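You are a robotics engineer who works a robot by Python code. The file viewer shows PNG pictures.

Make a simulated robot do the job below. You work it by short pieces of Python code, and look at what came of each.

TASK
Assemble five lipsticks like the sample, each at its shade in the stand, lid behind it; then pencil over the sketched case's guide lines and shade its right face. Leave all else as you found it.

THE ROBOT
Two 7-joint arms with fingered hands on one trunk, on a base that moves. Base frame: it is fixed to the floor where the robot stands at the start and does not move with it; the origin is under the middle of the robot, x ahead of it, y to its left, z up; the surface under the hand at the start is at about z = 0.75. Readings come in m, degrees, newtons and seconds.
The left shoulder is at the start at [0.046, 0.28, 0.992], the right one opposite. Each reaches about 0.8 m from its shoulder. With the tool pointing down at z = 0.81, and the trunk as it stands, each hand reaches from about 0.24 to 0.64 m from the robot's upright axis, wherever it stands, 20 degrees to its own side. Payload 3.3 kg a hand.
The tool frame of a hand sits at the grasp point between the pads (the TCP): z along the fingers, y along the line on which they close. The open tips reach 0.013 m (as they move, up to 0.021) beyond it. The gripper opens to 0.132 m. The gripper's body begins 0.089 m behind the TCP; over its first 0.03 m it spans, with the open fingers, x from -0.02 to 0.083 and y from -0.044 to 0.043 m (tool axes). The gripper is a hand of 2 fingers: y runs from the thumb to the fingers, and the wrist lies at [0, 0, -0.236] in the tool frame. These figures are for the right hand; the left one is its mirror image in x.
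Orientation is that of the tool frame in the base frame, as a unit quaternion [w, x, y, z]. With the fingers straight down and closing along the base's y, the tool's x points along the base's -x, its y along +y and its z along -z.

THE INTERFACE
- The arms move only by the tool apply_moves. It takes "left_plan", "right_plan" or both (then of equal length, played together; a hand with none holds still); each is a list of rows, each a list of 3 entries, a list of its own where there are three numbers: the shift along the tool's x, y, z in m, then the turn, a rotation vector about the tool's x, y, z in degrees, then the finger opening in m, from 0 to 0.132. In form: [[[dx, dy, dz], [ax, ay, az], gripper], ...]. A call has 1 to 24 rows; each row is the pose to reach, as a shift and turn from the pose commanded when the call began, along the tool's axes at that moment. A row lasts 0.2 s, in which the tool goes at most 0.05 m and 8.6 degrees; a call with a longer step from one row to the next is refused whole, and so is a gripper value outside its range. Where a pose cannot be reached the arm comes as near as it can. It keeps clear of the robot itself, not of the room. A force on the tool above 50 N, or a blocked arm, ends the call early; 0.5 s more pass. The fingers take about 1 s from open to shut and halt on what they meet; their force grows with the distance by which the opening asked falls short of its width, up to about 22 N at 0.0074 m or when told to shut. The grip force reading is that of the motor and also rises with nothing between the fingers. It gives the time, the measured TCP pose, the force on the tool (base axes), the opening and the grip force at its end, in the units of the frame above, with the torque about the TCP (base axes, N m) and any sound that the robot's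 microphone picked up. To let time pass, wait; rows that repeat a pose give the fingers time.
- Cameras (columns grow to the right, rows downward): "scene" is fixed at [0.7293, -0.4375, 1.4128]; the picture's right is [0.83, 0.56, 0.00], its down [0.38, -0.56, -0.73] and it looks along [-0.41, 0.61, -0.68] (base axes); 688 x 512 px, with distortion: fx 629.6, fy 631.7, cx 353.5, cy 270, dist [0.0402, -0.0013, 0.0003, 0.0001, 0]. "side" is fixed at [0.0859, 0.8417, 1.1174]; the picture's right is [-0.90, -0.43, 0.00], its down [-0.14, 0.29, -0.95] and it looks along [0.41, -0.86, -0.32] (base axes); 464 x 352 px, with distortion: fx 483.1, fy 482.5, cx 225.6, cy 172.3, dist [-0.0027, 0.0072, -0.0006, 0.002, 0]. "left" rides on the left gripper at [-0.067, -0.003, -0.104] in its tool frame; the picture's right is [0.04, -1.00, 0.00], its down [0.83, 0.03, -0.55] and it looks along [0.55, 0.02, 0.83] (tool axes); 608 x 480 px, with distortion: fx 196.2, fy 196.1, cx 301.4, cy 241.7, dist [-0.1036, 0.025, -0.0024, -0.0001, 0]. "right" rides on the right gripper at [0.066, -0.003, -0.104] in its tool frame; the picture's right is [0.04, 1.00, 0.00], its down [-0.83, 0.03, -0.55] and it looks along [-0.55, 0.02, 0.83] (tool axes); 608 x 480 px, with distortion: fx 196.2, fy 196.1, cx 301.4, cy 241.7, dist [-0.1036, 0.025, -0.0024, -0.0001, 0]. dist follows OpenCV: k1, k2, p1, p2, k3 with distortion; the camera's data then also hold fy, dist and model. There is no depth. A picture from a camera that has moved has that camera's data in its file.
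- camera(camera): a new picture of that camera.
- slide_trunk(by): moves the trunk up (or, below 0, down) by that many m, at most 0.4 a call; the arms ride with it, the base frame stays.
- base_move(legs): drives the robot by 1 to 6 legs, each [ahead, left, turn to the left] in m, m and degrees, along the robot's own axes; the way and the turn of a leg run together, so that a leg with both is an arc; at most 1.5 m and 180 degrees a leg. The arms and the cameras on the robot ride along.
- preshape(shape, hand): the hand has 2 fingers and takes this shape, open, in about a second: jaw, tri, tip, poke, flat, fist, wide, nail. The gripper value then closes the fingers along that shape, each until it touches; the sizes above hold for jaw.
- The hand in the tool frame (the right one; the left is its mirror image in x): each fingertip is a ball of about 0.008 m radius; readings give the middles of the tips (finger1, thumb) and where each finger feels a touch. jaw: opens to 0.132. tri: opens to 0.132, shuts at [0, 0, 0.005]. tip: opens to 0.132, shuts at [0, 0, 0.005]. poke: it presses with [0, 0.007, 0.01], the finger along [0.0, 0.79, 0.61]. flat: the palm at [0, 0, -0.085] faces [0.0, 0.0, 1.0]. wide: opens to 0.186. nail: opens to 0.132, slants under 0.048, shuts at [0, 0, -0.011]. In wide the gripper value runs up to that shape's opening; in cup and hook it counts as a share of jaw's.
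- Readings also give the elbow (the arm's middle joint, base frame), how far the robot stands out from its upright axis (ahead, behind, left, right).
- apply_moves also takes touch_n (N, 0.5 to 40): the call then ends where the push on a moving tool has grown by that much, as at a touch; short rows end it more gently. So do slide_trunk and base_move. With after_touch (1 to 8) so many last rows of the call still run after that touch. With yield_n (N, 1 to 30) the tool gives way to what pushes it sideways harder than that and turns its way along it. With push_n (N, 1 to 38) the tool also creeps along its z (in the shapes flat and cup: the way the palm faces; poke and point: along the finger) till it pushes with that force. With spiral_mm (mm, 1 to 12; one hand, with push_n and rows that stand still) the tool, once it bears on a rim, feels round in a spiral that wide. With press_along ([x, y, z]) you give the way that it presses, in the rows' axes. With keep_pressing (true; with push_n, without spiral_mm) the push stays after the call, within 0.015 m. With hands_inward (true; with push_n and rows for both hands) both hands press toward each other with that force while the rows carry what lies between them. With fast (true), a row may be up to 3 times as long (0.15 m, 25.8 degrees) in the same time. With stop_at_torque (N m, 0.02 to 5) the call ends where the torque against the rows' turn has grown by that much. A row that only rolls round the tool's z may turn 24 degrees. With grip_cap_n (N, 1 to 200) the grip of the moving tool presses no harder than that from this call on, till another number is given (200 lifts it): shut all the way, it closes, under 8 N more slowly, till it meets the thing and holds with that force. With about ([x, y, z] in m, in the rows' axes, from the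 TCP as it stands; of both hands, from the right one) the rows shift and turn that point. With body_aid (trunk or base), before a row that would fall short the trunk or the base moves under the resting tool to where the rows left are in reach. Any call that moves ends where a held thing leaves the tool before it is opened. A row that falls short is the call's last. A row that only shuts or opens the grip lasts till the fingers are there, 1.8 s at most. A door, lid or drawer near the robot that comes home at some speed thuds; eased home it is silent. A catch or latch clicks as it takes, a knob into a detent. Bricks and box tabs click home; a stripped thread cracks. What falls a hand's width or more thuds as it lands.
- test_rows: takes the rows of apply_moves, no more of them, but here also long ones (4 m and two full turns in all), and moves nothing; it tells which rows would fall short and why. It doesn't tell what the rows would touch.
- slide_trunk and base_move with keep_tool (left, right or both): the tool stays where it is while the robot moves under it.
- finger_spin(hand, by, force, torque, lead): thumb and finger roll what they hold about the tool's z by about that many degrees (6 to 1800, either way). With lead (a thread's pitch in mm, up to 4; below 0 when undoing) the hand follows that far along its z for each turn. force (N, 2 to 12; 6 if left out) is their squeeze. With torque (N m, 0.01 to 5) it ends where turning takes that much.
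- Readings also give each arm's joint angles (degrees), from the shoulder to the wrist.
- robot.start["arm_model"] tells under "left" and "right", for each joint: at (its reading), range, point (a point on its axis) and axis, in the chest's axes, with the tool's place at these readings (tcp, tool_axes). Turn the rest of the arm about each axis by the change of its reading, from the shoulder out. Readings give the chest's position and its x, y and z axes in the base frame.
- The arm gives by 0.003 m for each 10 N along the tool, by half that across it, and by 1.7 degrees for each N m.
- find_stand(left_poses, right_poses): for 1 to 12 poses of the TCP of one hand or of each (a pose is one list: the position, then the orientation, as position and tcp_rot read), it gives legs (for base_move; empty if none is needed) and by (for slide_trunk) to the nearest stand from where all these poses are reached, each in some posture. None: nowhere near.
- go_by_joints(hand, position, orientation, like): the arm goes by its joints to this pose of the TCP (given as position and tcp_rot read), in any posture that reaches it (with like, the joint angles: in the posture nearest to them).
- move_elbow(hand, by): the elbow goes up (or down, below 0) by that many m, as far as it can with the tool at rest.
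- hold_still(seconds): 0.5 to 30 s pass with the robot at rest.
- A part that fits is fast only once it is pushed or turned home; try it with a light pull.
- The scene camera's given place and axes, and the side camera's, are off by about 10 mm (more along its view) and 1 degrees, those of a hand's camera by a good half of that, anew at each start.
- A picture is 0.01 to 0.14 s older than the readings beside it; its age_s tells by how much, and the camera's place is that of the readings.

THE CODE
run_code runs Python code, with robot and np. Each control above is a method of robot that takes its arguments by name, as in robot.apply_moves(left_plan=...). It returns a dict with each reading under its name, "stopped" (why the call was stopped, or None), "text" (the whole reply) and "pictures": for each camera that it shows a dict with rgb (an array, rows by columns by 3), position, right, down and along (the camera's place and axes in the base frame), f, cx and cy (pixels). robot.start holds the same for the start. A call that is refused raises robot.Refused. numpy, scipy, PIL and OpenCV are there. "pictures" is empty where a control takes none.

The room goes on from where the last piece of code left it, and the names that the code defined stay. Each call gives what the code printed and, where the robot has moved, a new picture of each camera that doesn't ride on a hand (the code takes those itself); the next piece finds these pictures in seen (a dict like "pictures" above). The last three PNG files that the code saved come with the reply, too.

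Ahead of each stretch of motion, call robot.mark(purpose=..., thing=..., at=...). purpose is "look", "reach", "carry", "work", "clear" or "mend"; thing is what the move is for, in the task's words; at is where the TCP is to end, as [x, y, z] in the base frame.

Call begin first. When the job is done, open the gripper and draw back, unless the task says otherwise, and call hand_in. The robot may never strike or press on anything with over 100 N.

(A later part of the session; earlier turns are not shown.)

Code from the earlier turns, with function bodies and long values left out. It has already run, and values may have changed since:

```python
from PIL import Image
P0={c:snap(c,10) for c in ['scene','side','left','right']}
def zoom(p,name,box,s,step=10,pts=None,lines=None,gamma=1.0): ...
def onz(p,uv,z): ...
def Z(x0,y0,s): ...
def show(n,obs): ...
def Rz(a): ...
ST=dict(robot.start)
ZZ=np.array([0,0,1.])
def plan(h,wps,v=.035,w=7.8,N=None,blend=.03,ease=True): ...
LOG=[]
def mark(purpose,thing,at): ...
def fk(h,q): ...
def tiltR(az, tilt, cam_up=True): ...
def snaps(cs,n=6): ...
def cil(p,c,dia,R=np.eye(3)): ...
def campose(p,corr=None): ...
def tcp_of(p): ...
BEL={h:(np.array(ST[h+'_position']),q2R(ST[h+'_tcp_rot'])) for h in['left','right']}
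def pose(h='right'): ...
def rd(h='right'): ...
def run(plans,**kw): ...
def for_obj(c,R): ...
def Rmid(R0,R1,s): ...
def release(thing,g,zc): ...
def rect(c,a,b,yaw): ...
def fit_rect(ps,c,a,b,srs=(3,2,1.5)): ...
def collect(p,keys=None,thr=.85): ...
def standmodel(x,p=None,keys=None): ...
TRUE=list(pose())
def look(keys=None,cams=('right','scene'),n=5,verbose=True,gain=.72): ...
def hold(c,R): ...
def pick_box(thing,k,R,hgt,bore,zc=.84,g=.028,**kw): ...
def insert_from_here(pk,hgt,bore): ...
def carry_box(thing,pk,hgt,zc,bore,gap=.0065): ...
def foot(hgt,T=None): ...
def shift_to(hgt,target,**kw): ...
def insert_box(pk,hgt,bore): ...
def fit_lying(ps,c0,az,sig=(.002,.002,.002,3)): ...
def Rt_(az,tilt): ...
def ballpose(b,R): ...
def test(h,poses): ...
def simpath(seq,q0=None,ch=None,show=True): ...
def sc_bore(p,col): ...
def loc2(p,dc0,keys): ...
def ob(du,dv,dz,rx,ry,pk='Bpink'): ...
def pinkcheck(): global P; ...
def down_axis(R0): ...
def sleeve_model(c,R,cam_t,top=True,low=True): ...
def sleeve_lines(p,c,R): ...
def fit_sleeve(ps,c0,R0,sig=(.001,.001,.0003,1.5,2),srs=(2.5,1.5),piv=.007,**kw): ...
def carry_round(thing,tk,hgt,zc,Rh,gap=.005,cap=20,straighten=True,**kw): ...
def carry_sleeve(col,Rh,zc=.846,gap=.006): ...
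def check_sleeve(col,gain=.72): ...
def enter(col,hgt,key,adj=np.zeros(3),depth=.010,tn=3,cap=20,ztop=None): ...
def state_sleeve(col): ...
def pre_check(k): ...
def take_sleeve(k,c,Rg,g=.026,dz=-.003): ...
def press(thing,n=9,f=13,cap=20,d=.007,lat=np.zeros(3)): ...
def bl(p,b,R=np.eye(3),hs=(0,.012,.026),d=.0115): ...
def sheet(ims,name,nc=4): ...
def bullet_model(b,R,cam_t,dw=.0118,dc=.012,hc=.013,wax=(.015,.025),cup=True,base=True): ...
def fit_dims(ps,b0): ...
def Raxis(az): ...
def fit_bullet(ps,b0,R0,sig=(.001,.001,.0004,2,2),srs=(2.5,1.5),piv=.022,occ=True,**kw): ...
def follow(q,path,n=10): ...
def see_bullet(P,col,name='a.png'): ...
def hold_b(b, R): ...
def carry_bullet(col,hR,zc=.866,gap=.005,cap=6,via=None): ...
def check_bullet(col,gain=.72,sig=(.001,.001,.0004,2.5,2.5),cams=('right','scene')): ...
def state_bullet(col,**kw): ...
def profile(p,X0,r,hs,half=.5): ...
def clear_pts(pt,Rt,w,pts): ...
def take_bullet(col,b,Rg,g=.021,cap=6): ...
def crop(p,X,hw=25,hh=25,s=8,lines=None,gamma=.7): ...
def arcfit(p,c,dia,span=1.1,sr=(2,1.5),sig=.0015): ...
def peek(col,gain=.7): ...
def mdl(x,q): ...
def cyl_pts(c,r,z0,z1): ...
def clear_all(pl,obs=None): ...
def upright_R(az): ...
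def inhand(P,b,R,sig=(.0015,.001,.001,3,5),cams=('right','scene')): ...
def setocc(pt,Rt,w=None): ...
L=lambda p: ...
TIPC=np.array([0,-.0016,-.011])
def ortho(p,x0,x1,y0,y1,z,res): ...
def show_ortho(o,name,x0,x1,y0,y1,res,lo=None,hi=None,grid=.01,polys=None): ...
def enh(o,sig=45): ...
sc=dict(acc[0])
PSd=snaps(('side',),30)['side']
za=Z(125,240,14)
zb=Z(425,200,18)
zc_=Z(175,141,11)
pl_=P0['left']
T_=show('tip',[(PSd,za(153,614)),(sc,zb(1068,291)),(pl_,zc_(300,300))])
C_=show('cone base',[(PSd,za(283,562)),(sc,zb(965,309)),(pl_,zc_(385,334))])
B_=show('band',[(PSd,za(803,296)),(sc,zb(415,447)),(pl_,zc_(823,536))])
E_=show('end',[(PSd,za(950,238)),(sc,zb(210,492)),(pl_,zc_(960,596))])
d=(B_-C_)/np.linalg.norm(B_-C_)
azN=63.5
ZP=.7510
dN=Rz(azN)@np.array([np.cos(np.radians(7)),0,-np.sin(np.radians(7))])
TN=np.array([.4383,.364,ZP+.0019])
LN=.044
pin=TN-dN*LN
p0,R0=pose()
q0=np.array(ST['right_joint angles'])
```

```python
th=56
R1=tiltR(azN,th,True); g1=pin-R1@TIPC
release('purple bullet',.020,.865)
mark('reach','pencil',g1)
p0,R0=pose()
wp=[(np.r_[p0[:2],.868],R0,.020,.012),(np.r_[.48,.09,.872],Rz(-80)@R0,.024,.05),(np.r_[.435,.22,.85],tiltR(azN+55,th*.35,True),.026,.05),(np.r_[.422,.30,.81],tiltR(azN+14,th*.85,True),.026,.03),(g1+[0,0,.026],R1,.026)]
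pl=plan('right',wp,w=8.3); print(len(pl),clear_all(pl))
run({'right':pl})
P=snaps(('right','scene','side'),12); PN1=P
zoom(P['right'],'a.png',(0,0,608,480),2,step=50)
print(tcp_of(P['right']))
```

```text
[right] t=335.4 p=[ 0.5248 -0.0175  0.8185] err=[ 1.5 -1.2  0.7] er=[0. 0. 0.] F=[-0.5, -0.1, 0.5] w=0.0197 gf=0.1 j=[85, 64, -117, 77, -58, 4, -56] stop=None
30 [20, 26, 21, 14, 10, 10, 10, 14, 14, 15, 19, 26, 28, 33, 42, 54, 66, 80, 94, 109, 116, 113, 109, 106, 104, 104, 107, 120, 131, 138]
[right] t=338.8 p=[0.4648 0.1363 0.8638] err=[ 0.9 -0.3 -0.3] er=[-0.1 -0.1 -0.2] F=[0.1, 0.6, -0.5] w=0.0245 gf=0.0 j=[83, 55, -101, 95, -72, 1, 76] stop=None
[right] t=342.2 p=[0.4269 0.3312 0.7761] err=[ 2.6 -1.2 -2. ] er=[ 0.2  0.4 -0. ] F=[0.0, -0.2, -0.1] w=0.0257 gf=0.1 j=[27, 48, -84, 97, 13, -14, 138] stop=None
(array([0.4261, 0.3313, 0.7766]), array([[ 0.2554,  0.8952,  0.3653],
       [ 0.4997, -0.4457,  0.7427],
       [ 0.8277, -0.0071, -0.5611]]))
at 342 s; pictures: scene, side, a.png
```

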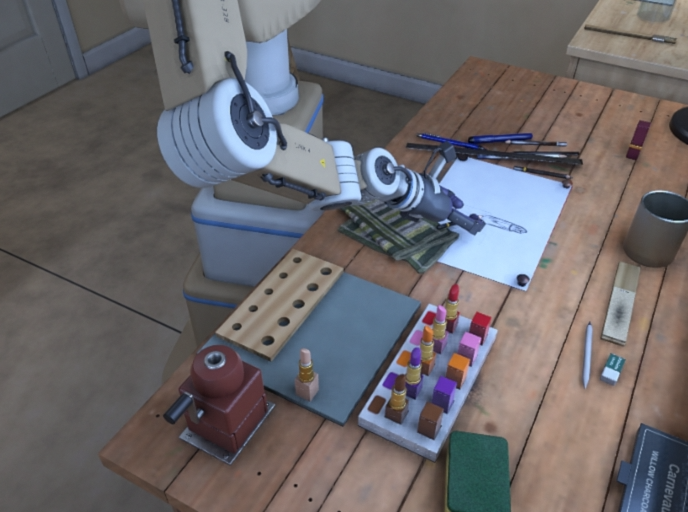

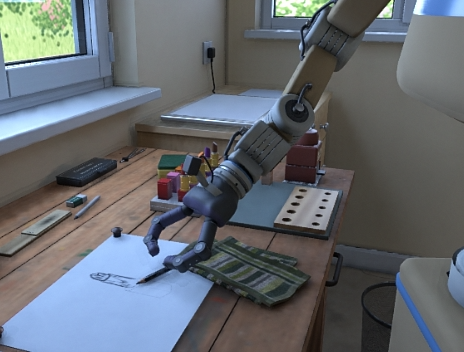

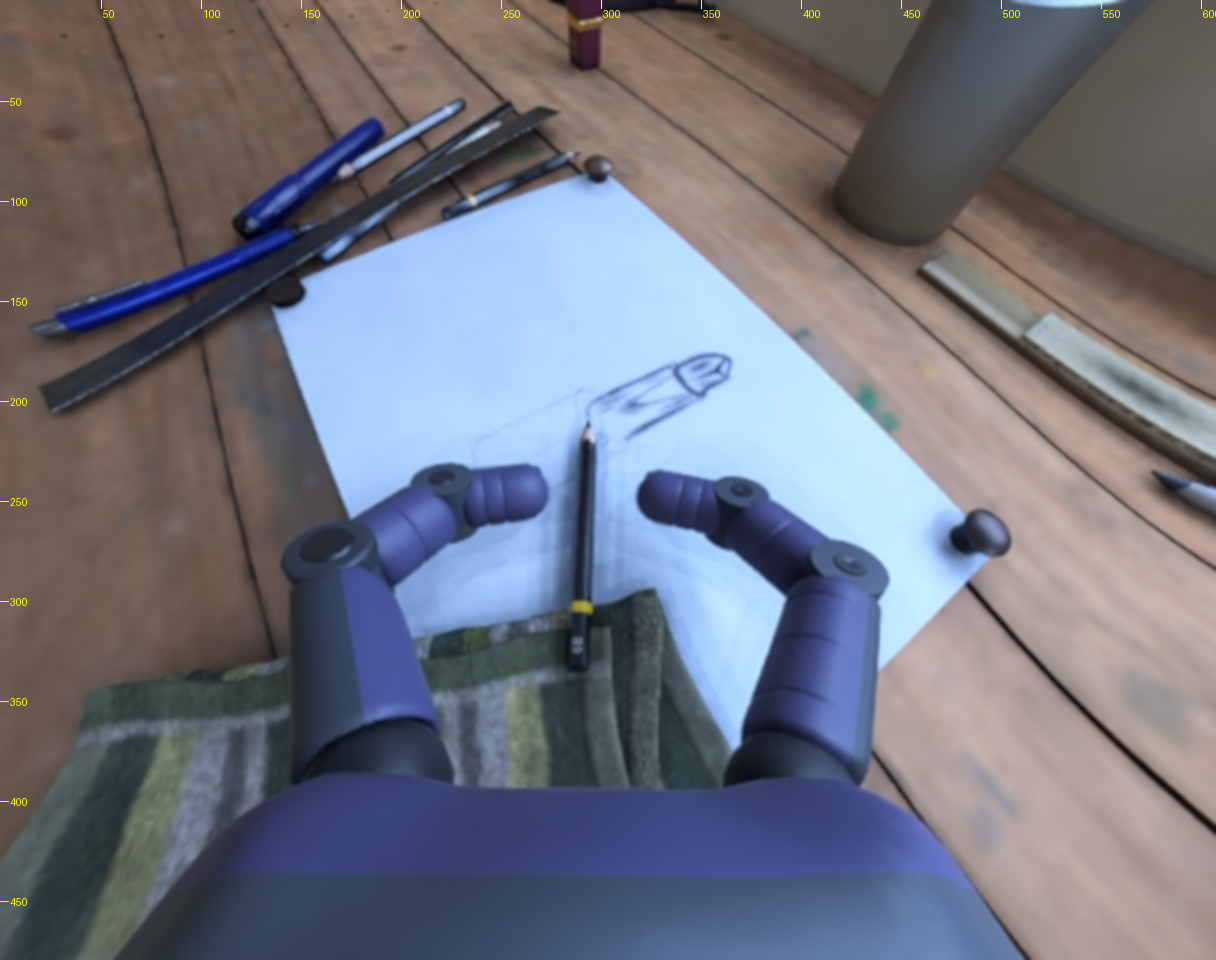

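```python
P=snaps(('right',),30); pN=P['right']; PN1['right']=pN
zoom(pN,'a.png',(255,195,335,345),7,gamma=.75)
bx=(.375,.52,.325,.395); res=.00015
ims=[show_ortho(enh(ortho(p,*bx,z,res)),None,*bx,res,lo=lo,hi=1.0) for p,z,lo in ((pN,.7500,.84),(P0['left'],.7500,.84),(pN,.7500,.3))]
sheet(ims,'b.png')
```

```text
at 342 s; pictures: a.png, b.png
```

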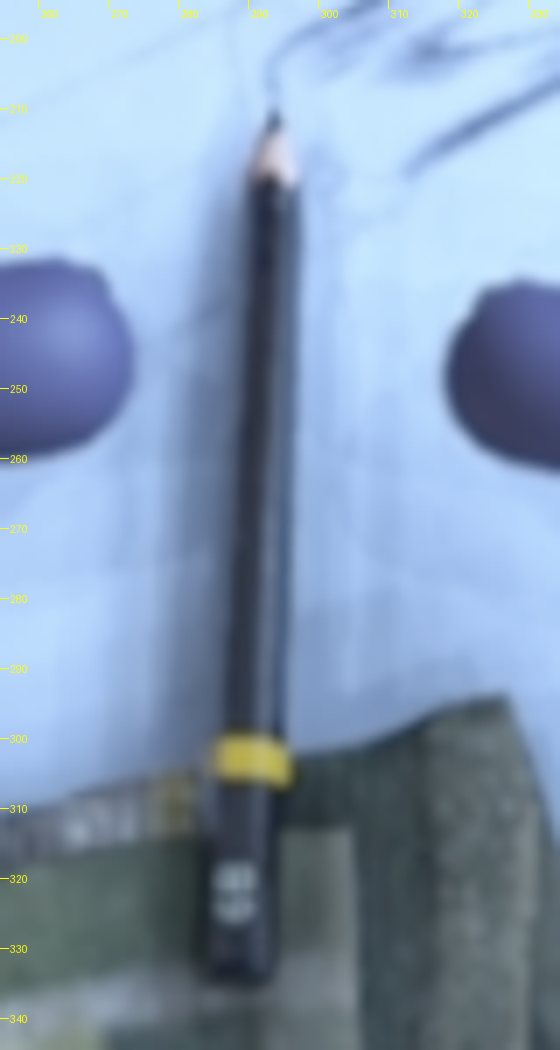

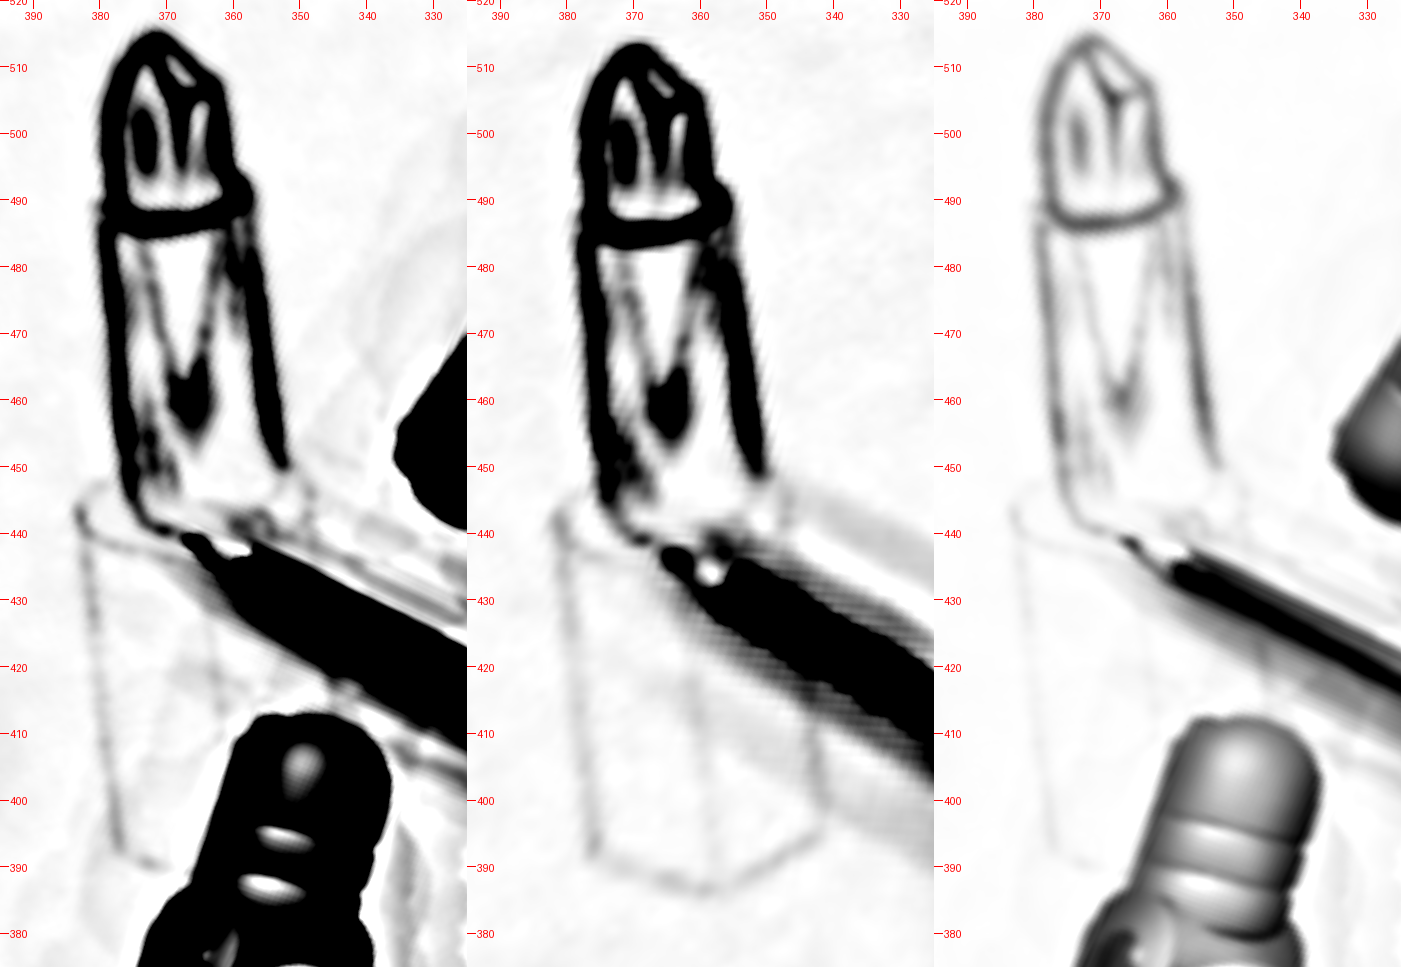

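```python
za=Z(255,195,7); ZP=.7500
Tn=onz(pN,za(275,112),ZP+.0018); Cn=onz(pN,za(274,182),ZP+.0034); Bn=onz(pN,za(252,760),ZP+.0116); print(Tn,Cn,Bn,np.linalg.norm(Bn-Tn))
dN=(Cn-Bn)/np.linalg.norm(Cn-Bn); print(np.degrees(np.arctan2(dN[1],dN[0])))
TRUE[:]=list(tcp_of(pN)); b,Rb=pose(); BEL['right']=(b+.7*(TRUE[0]-b),Rb)
TN0,dN0=Tn.copy(),dN.copy()
pin=Cn-dN*.032; print(pin)
TIPC=np.array([0,-.0014,-.011])
g1=pin+[0,0,.001]-R1@TIPC
pl=plan('right',[(g1+[0,0,.011],R1,.022,.005),(g1+[0,0,.005],R1,.020)],v=.009,ease=False)+[(g1+[0,0,d],R1,.020) for d in (.003,.0015,0,-.0015,-.003)]
run({'right':pl},touch_n=2)
print(ST['right_fingertips'],ST.get('right_touch'))
P=snaps(('right','side'),8); TRUE[:]=list(tcp_of(P['right']))
for t in ST['right_fingertips']: print('tip',TRUE[0]+TRUE[1]@np.array(t))
for t in ST.get('right_touch') or []:
    if t: print('touch',TRUE[0]+TRUE[1]@np.array(t))
zoom(P['right'],'a.png',(220,170,380,345),6,gamma=.7)
zoom(P['side'],'b.png',(125,215,235,300),11,gamma=.7)
```

```text
[0.4388 0.3658 0.7518] [0.4344 0.3564 0.7534] [0.4057 0.298  0.7616] 0.0760568609685343
63.805761246094065
[0.4204 0.3279 0.7574]
[right] t=344.3 p=[0.4245 0.335  0.7539] err=[-1.2 -0.4  4.6] er=[0.  0.4 0. ] F=[0.0, -0.2, -0.1] w=0.0202 gf=0.0 j=[25, 45, -84, 91, 14, -11, 138] stop=stopped in row 7 (right hand): the force on the tool changed by as much as was asked; the commanded pose now lies on the row's line, as far along as the tool got
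[[0.0002, 0.0184, -0.0105], [-0.0004, -0.0195, -0.0108]] [[0.0012, 0.0051, -0.01], [0.0007, -0.0074, -0.0122]]
tip [0.4379 0.3188 0.7596]
tip [0.4037 0.3352 0.7594]
touch [0.4264 0.3256 0.7602]
touch [0.4143 0.3293 0.7611]
at 344 s; pictures: scene, side, a.png, b.png
```

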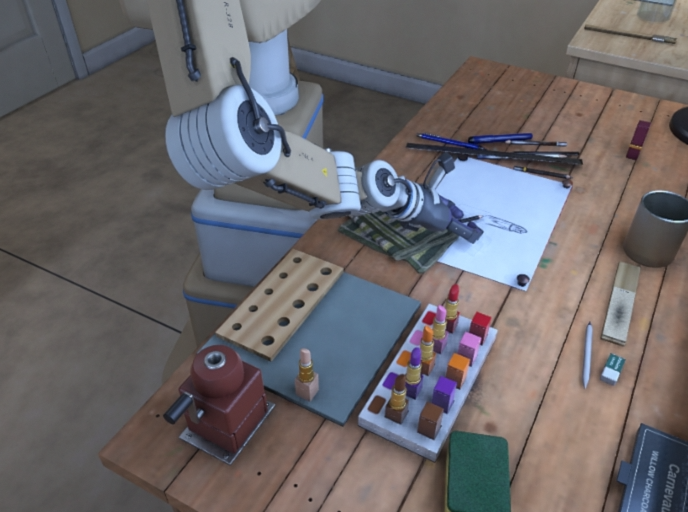

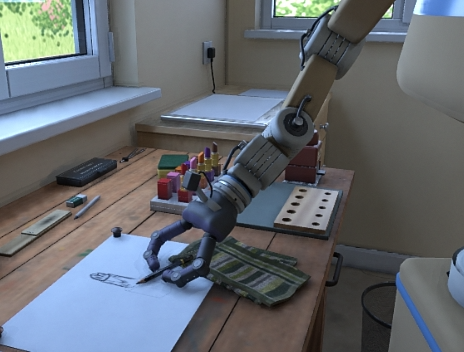

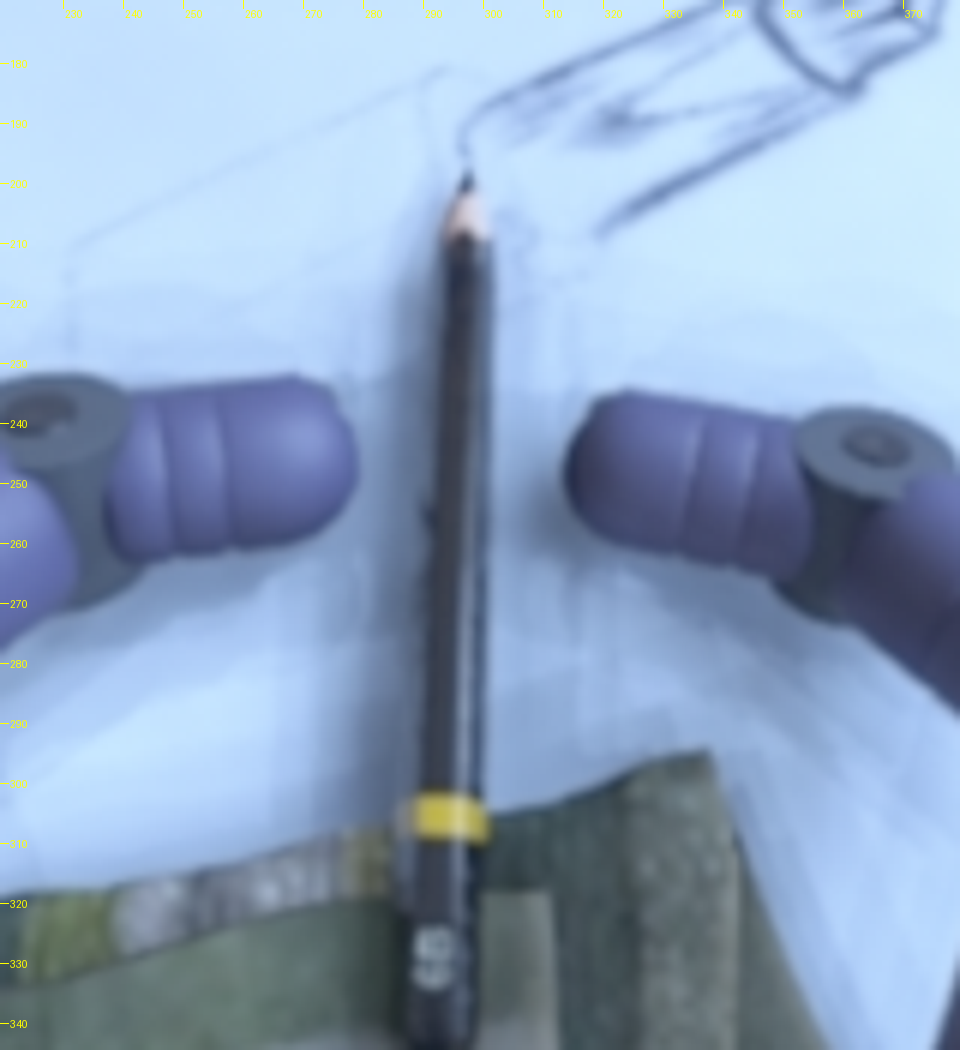

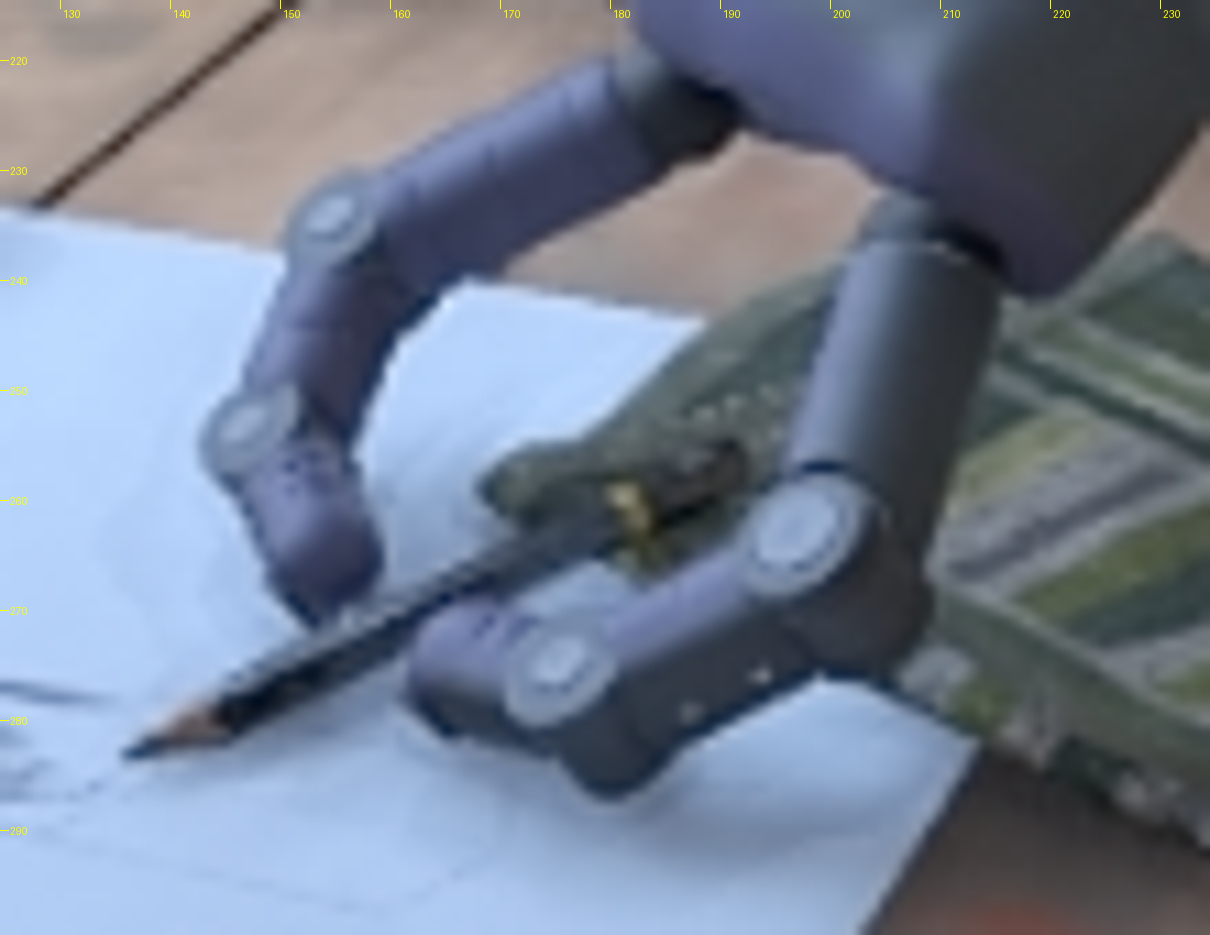

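```python
p0,R0=pose()
r=run({'right':[(p0,R0,.020)]*2+[(p0,R0,0.)]*3},push_n=3,press_along=down_axis(R0),grip_cap_n=8)
print(r['right_fingertips'],r.get('right_touch'))
P=snaps(('right','side'),10); TRUE[:]=list(tcp_of(P['right'])); print(TRUE[0])
zoom(P['right'],'a.png',(220,170,380,345),6,gamma=.7)
zoom(P['side'],'b.png',(125,215,235,300),11,gamma=.7)
```

```text
[right] t=345.8 p=[0.4246 0.3349 0.7537] err=[ 0.1 -0.1 -0.2] er=[ 0.1 -0.1 -0.1] F=[1.2, -1.4, 4.3] w=0.0041 gf=6.6 j=[25, 45, -84, 91, 14, -11, 137] stop=None
[[0.0008, 0.0098, -0.0105], [-0.0002, -0.0112, -0.0111]] [[-0.0027, 0.0038, -0.0061], [-0.003, -0.004, -0.0078]]
[0.4256 0.335  0.754 ]
at 346 s; pictures: scene, side, a.png, b.png
```

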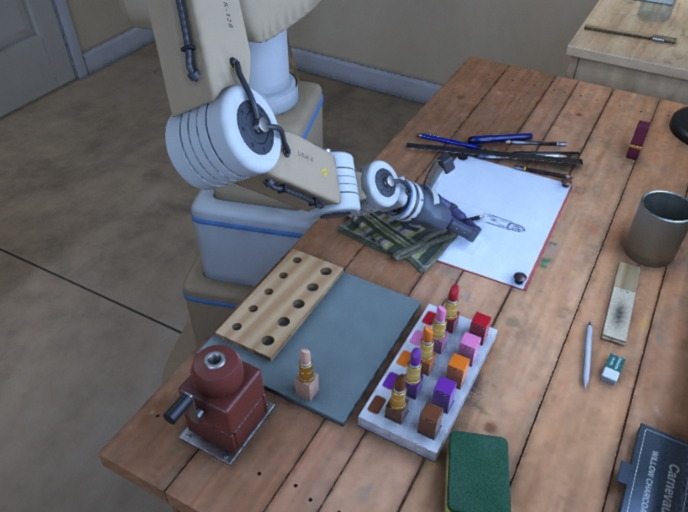

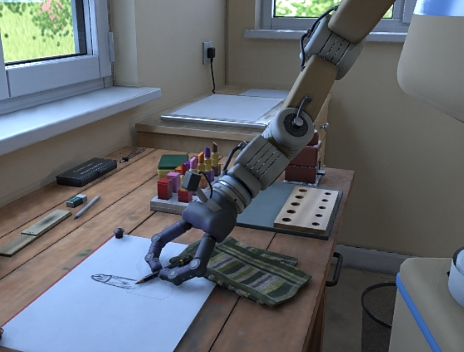

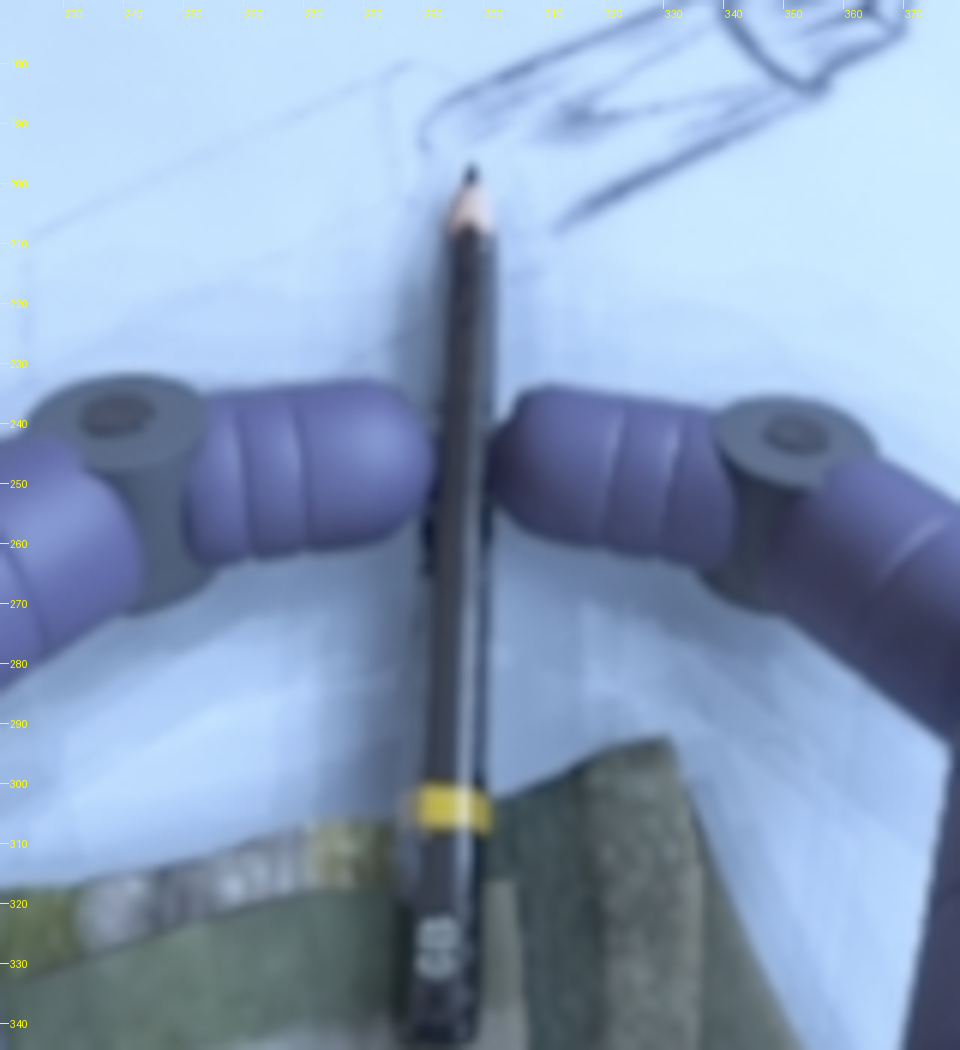

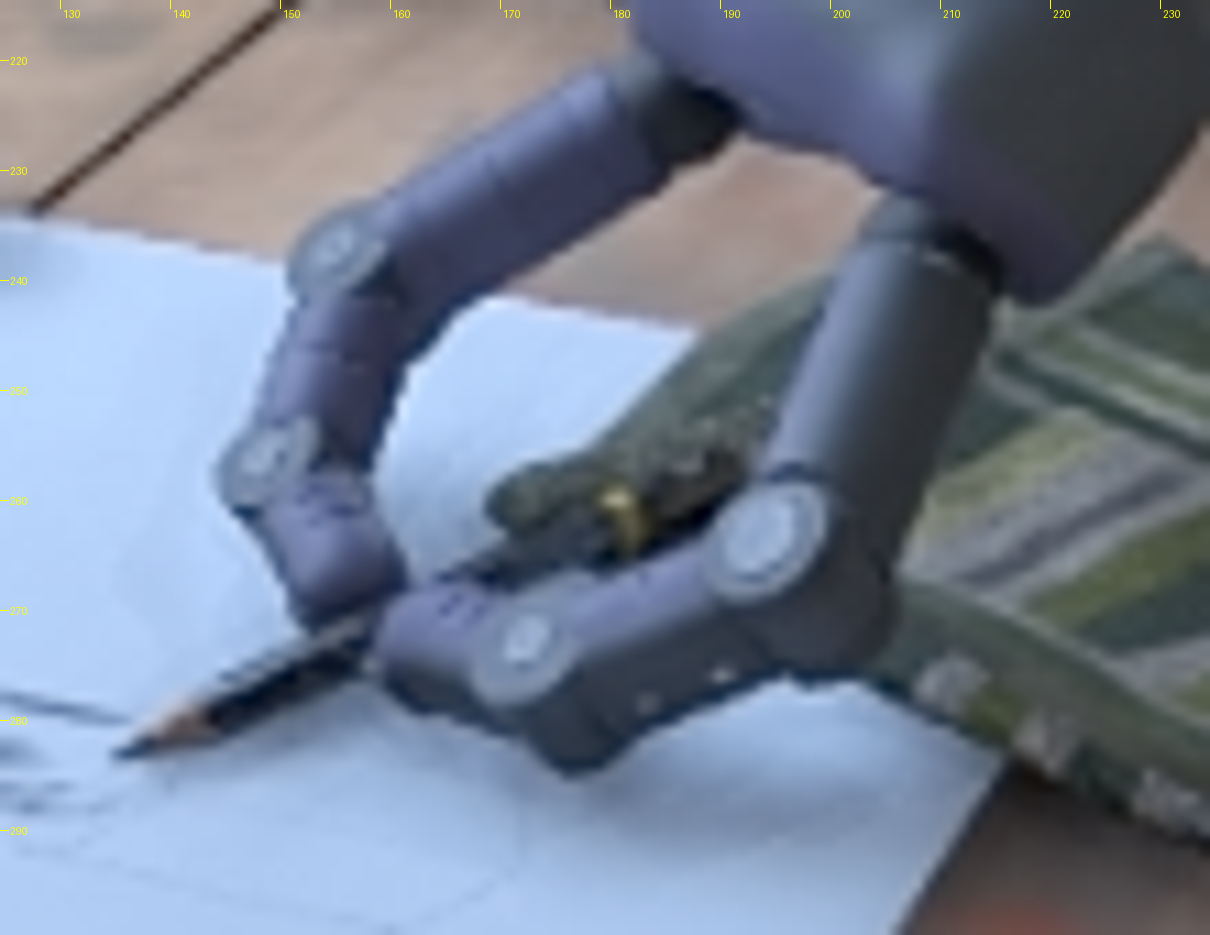

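```python
p0,R0=pose()
R2=tiltR(186,-27,True); tipl=R1.T@(TN0-TRUE[0])
mark('carry','pencil',np.array([.44,.38,ZP])-R2@tipl)
r=run({'right':[(p0+[0,0,d],R0,0.) for d in(.002,.006,.011,.016)]},grip_cap_n=8)
print(r['right_fingertips'],r.get('right_touch'))
P=snaps(('right','side','scene'),10); TRUE[:]=list(tcp_of(P['right'])); print(TRUE[0]); PN2=P
zoom(P['right'],'a.png',(220,170,380,355),6,gamma=.7)
zoom(P['side'],'b.png',(125,205,235,290),11,gamma=.7)
```

```text
[right] t=347.1 p=[0.425  0.3352 0.7686] err=[ 0.4  0.3 -1.1] er=[-0.2  0.   0.1] F=[-0.4, -0.1, -0.5] w=0.0039 gf=4.3 j=[26, 47, -83, 95, 13, -13, 138] stop=None
[[-0.0002, 0.008, -0.0109], [-0.0003, -0.011, -0.012]] [[-0.0021, 0.0028, -0.0099], [-0.0026, -0.0053, -0.0112]]
[0.4256 0.3352 0.7683]
at 347 s; pictures: scene, side, a.png, b.png
```

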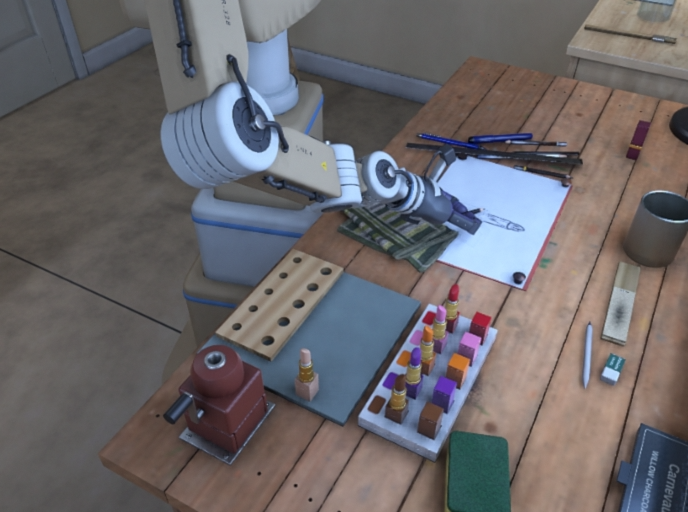

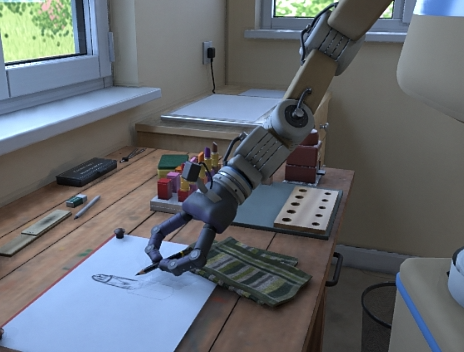

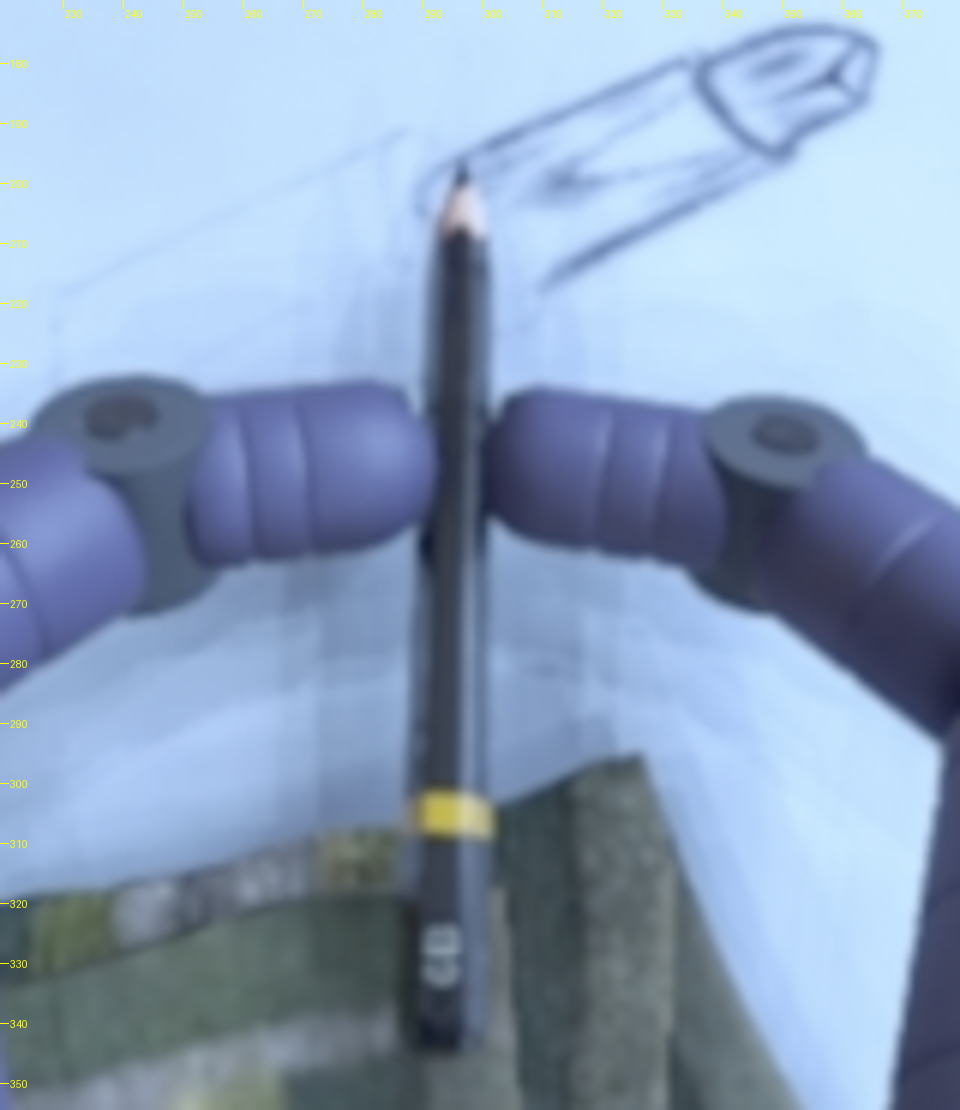

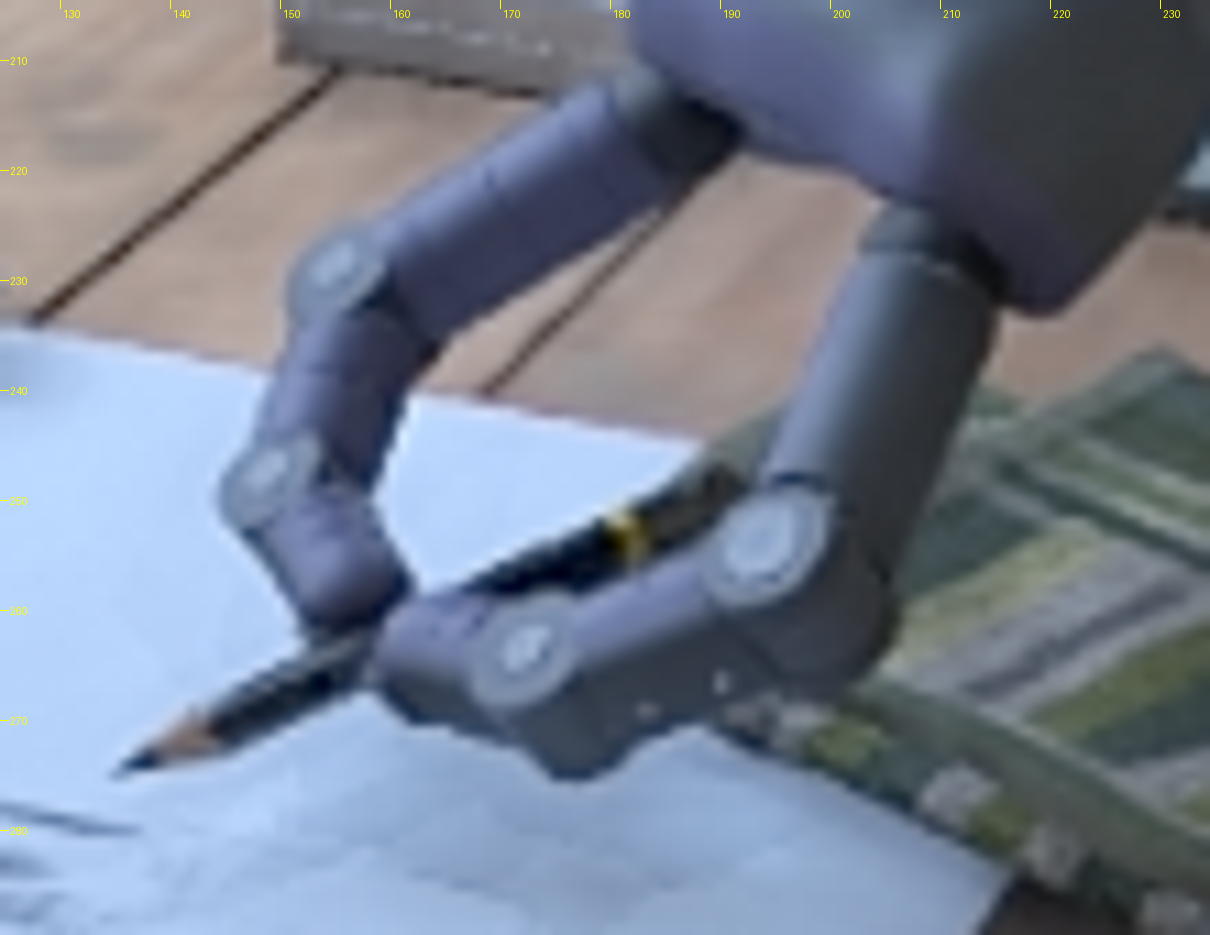

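```python
P=snaps(('right','side','scene'),24); PN2=P; pt,Rt=TRUE
zoom(P['side'],'a.png',(128,235,205,285),18,gamma=.6)
tips=[pt+Rt@np.array(t) for t in ST['right_fingertips']]
def sph(p,c,r):
    t=campose(p)[1]; z=(t-c)/np.linalg.norm(t-c); x=np.cross(z,ZZ); x/=np.linalg.norm(x); return cil(p,c,2*r,np.c_[x,np.cross(z,x),z])
zoom(P['side'],'b.png',(128,235,205,285),18,gamma=.6,lines=[sph(P['side'],t,.008) for t in tips])
zoom(P['right'],'c.png',(190,215,410,300),6,gamma=.6,lines=[sph(P['right'],t,.008) for t in tips])
```

```text
at 347 s; pictures: a.png, b.png, c.png
```

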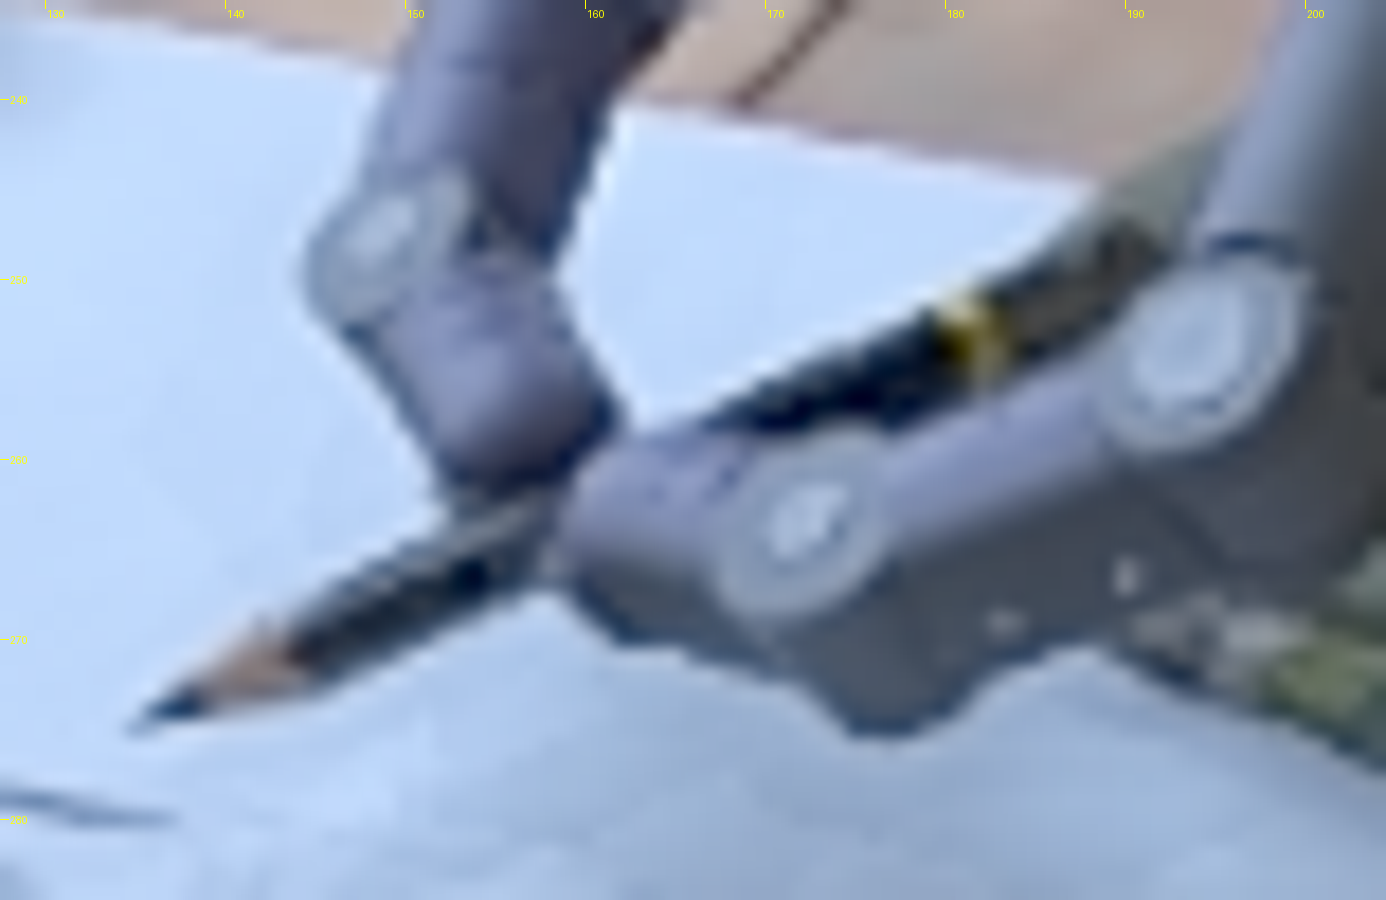

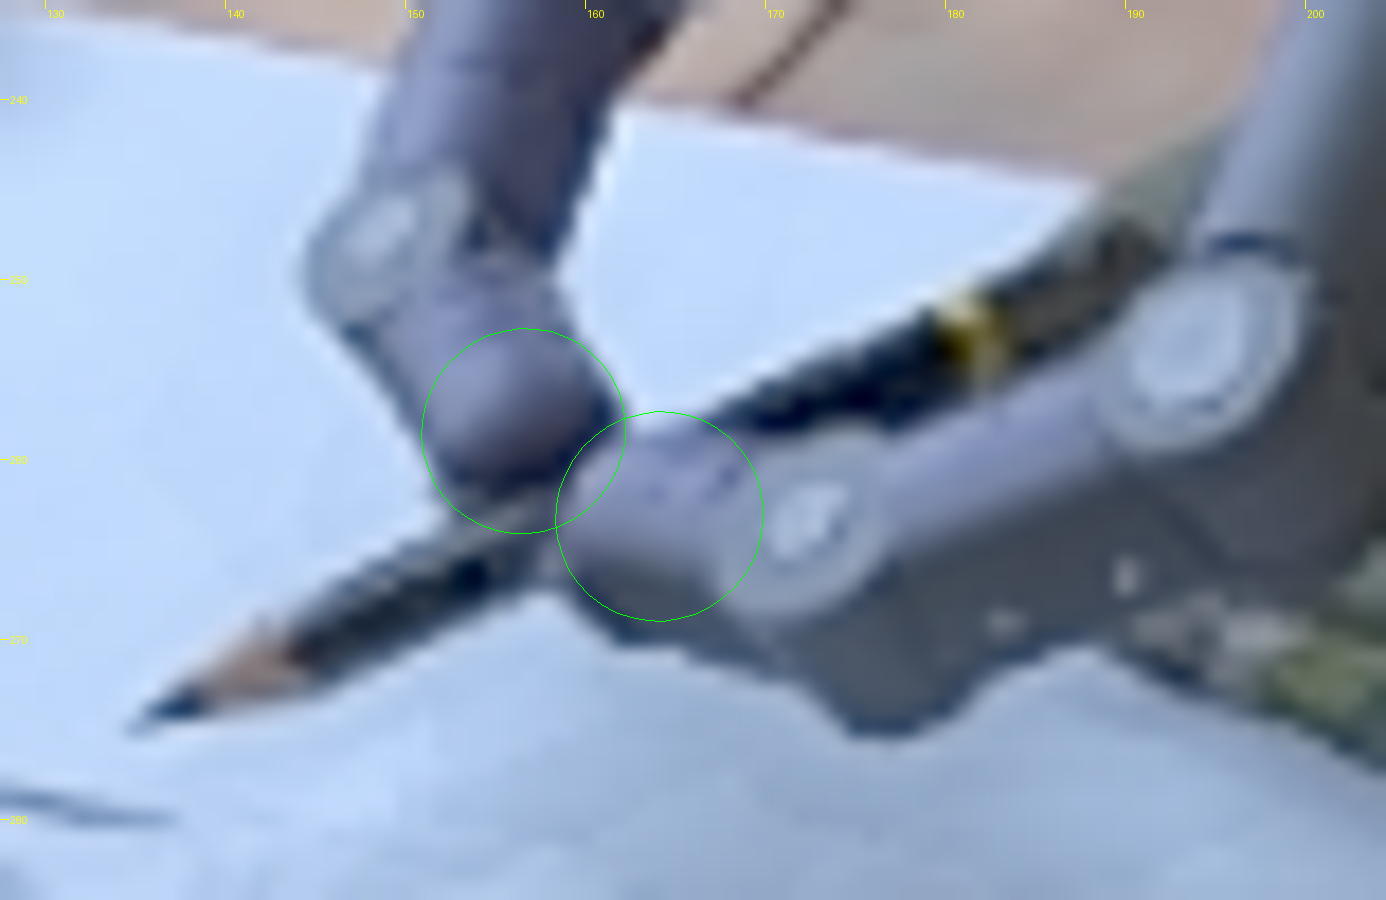

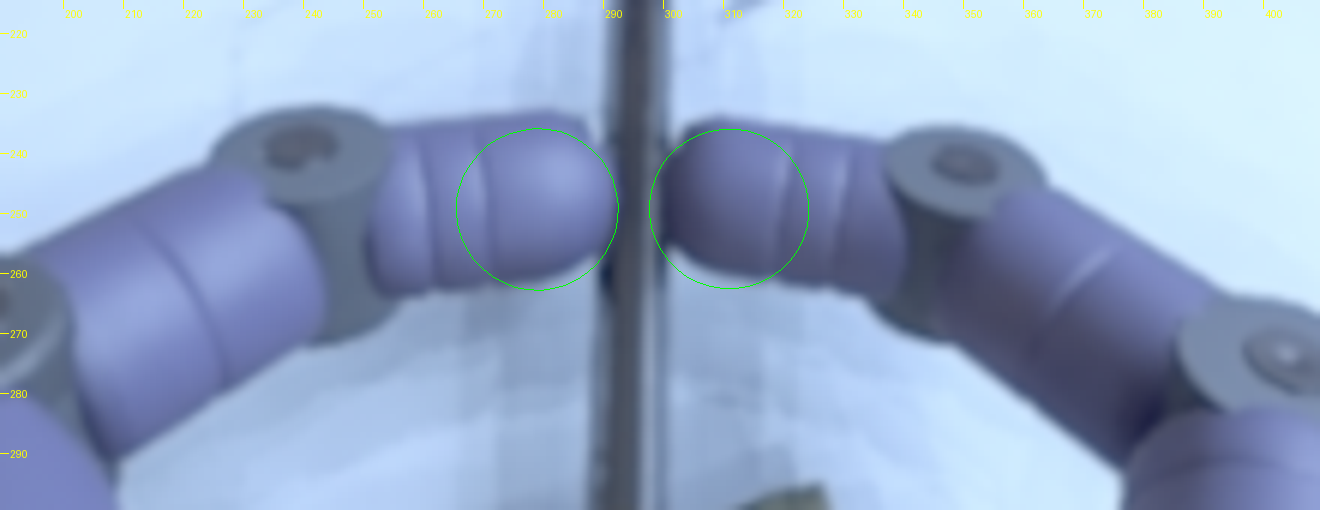

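```python
PN3=snaps(['right','scene','side'],8)
zoom(PN3['right'],'/tmp/a.png',(150,60,460,480),3,step=20)
X=np.array([0.425,0.345,0.765])
sheet([crop(PN3['scene'],X,70,55,6),crop(PN3['side'],X,70,55,6)],'/tmp/b.png')
Image.fromarray(PN3['scene']['rgb']).resize((1376,1024),Image.BICUBIC).save('/tmp/c.png')
print(rd(),pose())
print(LOG[-1])
```

```text
(array([0.425 , 0.3352, 0.7686]), array([[ 0.2541,  0.8948,  0.367 ],
       [ 0.501 , -0.4464,  0.7415],
       [ 0.8273, -0.0046, -0.5617]])) (array([0.4246, 0.3349, 0.7697]), array([[ 0.2547,  0.8943,  0.3679],
       [ 0.498 , -0.4474,  0.7428],
       [ 0.8289, -0.0059, -0.5593]]))
time: 347.1
left_position: [0.3039, 0.7038, 1.1716]
left_tcp_rot: [-0.001, -0.202, 0.979, 0.001]
left_contact_force: [-0.2, 0.1, -0.3]
left_ft_torque: [0.02, 0.02, 0.0]
left_gripper_width: 0.1319
left_gripper_force: 0.0
left_shape: jaw
left_fingertips: [[0.0004, 0.0736, 0.005], [0.0007, -0.0749, 0.0053]]
left_joint angles: [138.1, 11.7, -127.9, 76.9, -78.5, 50.3, -125.6]
left_elbow: [0.0794, 0.7152, 1.4565]
right_position: [0.425, 0.3352, 0.7686]
right_tcp_rot: [-0.248, 0.752, 0.464, 0.397]
right_contact_force: [-0.4, -0.1, -0.5]
right_ft_torque: [-0.01, 0.01, 0.0]
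right_gripper_width: 0.0039
right_gripper_force: 4.3
right_shape: nail
right_fingertips: [[-0.0002, 0.008, -0.0109], [-0.0003, -0.011, -0.012]]
right_touch: [[-0.0021, 0.0028, -0.0099], [-0.0026, -0.0053, -0.0112]]
right_joint angles: [25.7, 46.6, -82.8, 95.2, 13.0, -13.2, 137.5]
right_elbow: [0.2893, -0.0551, 1.0593]
right joints allow a turn about the tool's z of: [40.0, -330.0]
trunk travel left (down, up): [-0.538, 0.222]
robot x, y, heading: [-0.0065, 0.3318, 23.0]
stands out: [0.524, 0.296, 0.391, 0.541]
chest position: [0.0004, 0.3343, 1.257]
chest axes: [[0.9182, 0.3957, -0.0155], [-0.3957, 0.9184, 0.0007], [0.0145, 0.0055, 0.9999]]
at 347 s; pictures: a.png, b.png, c.png
```

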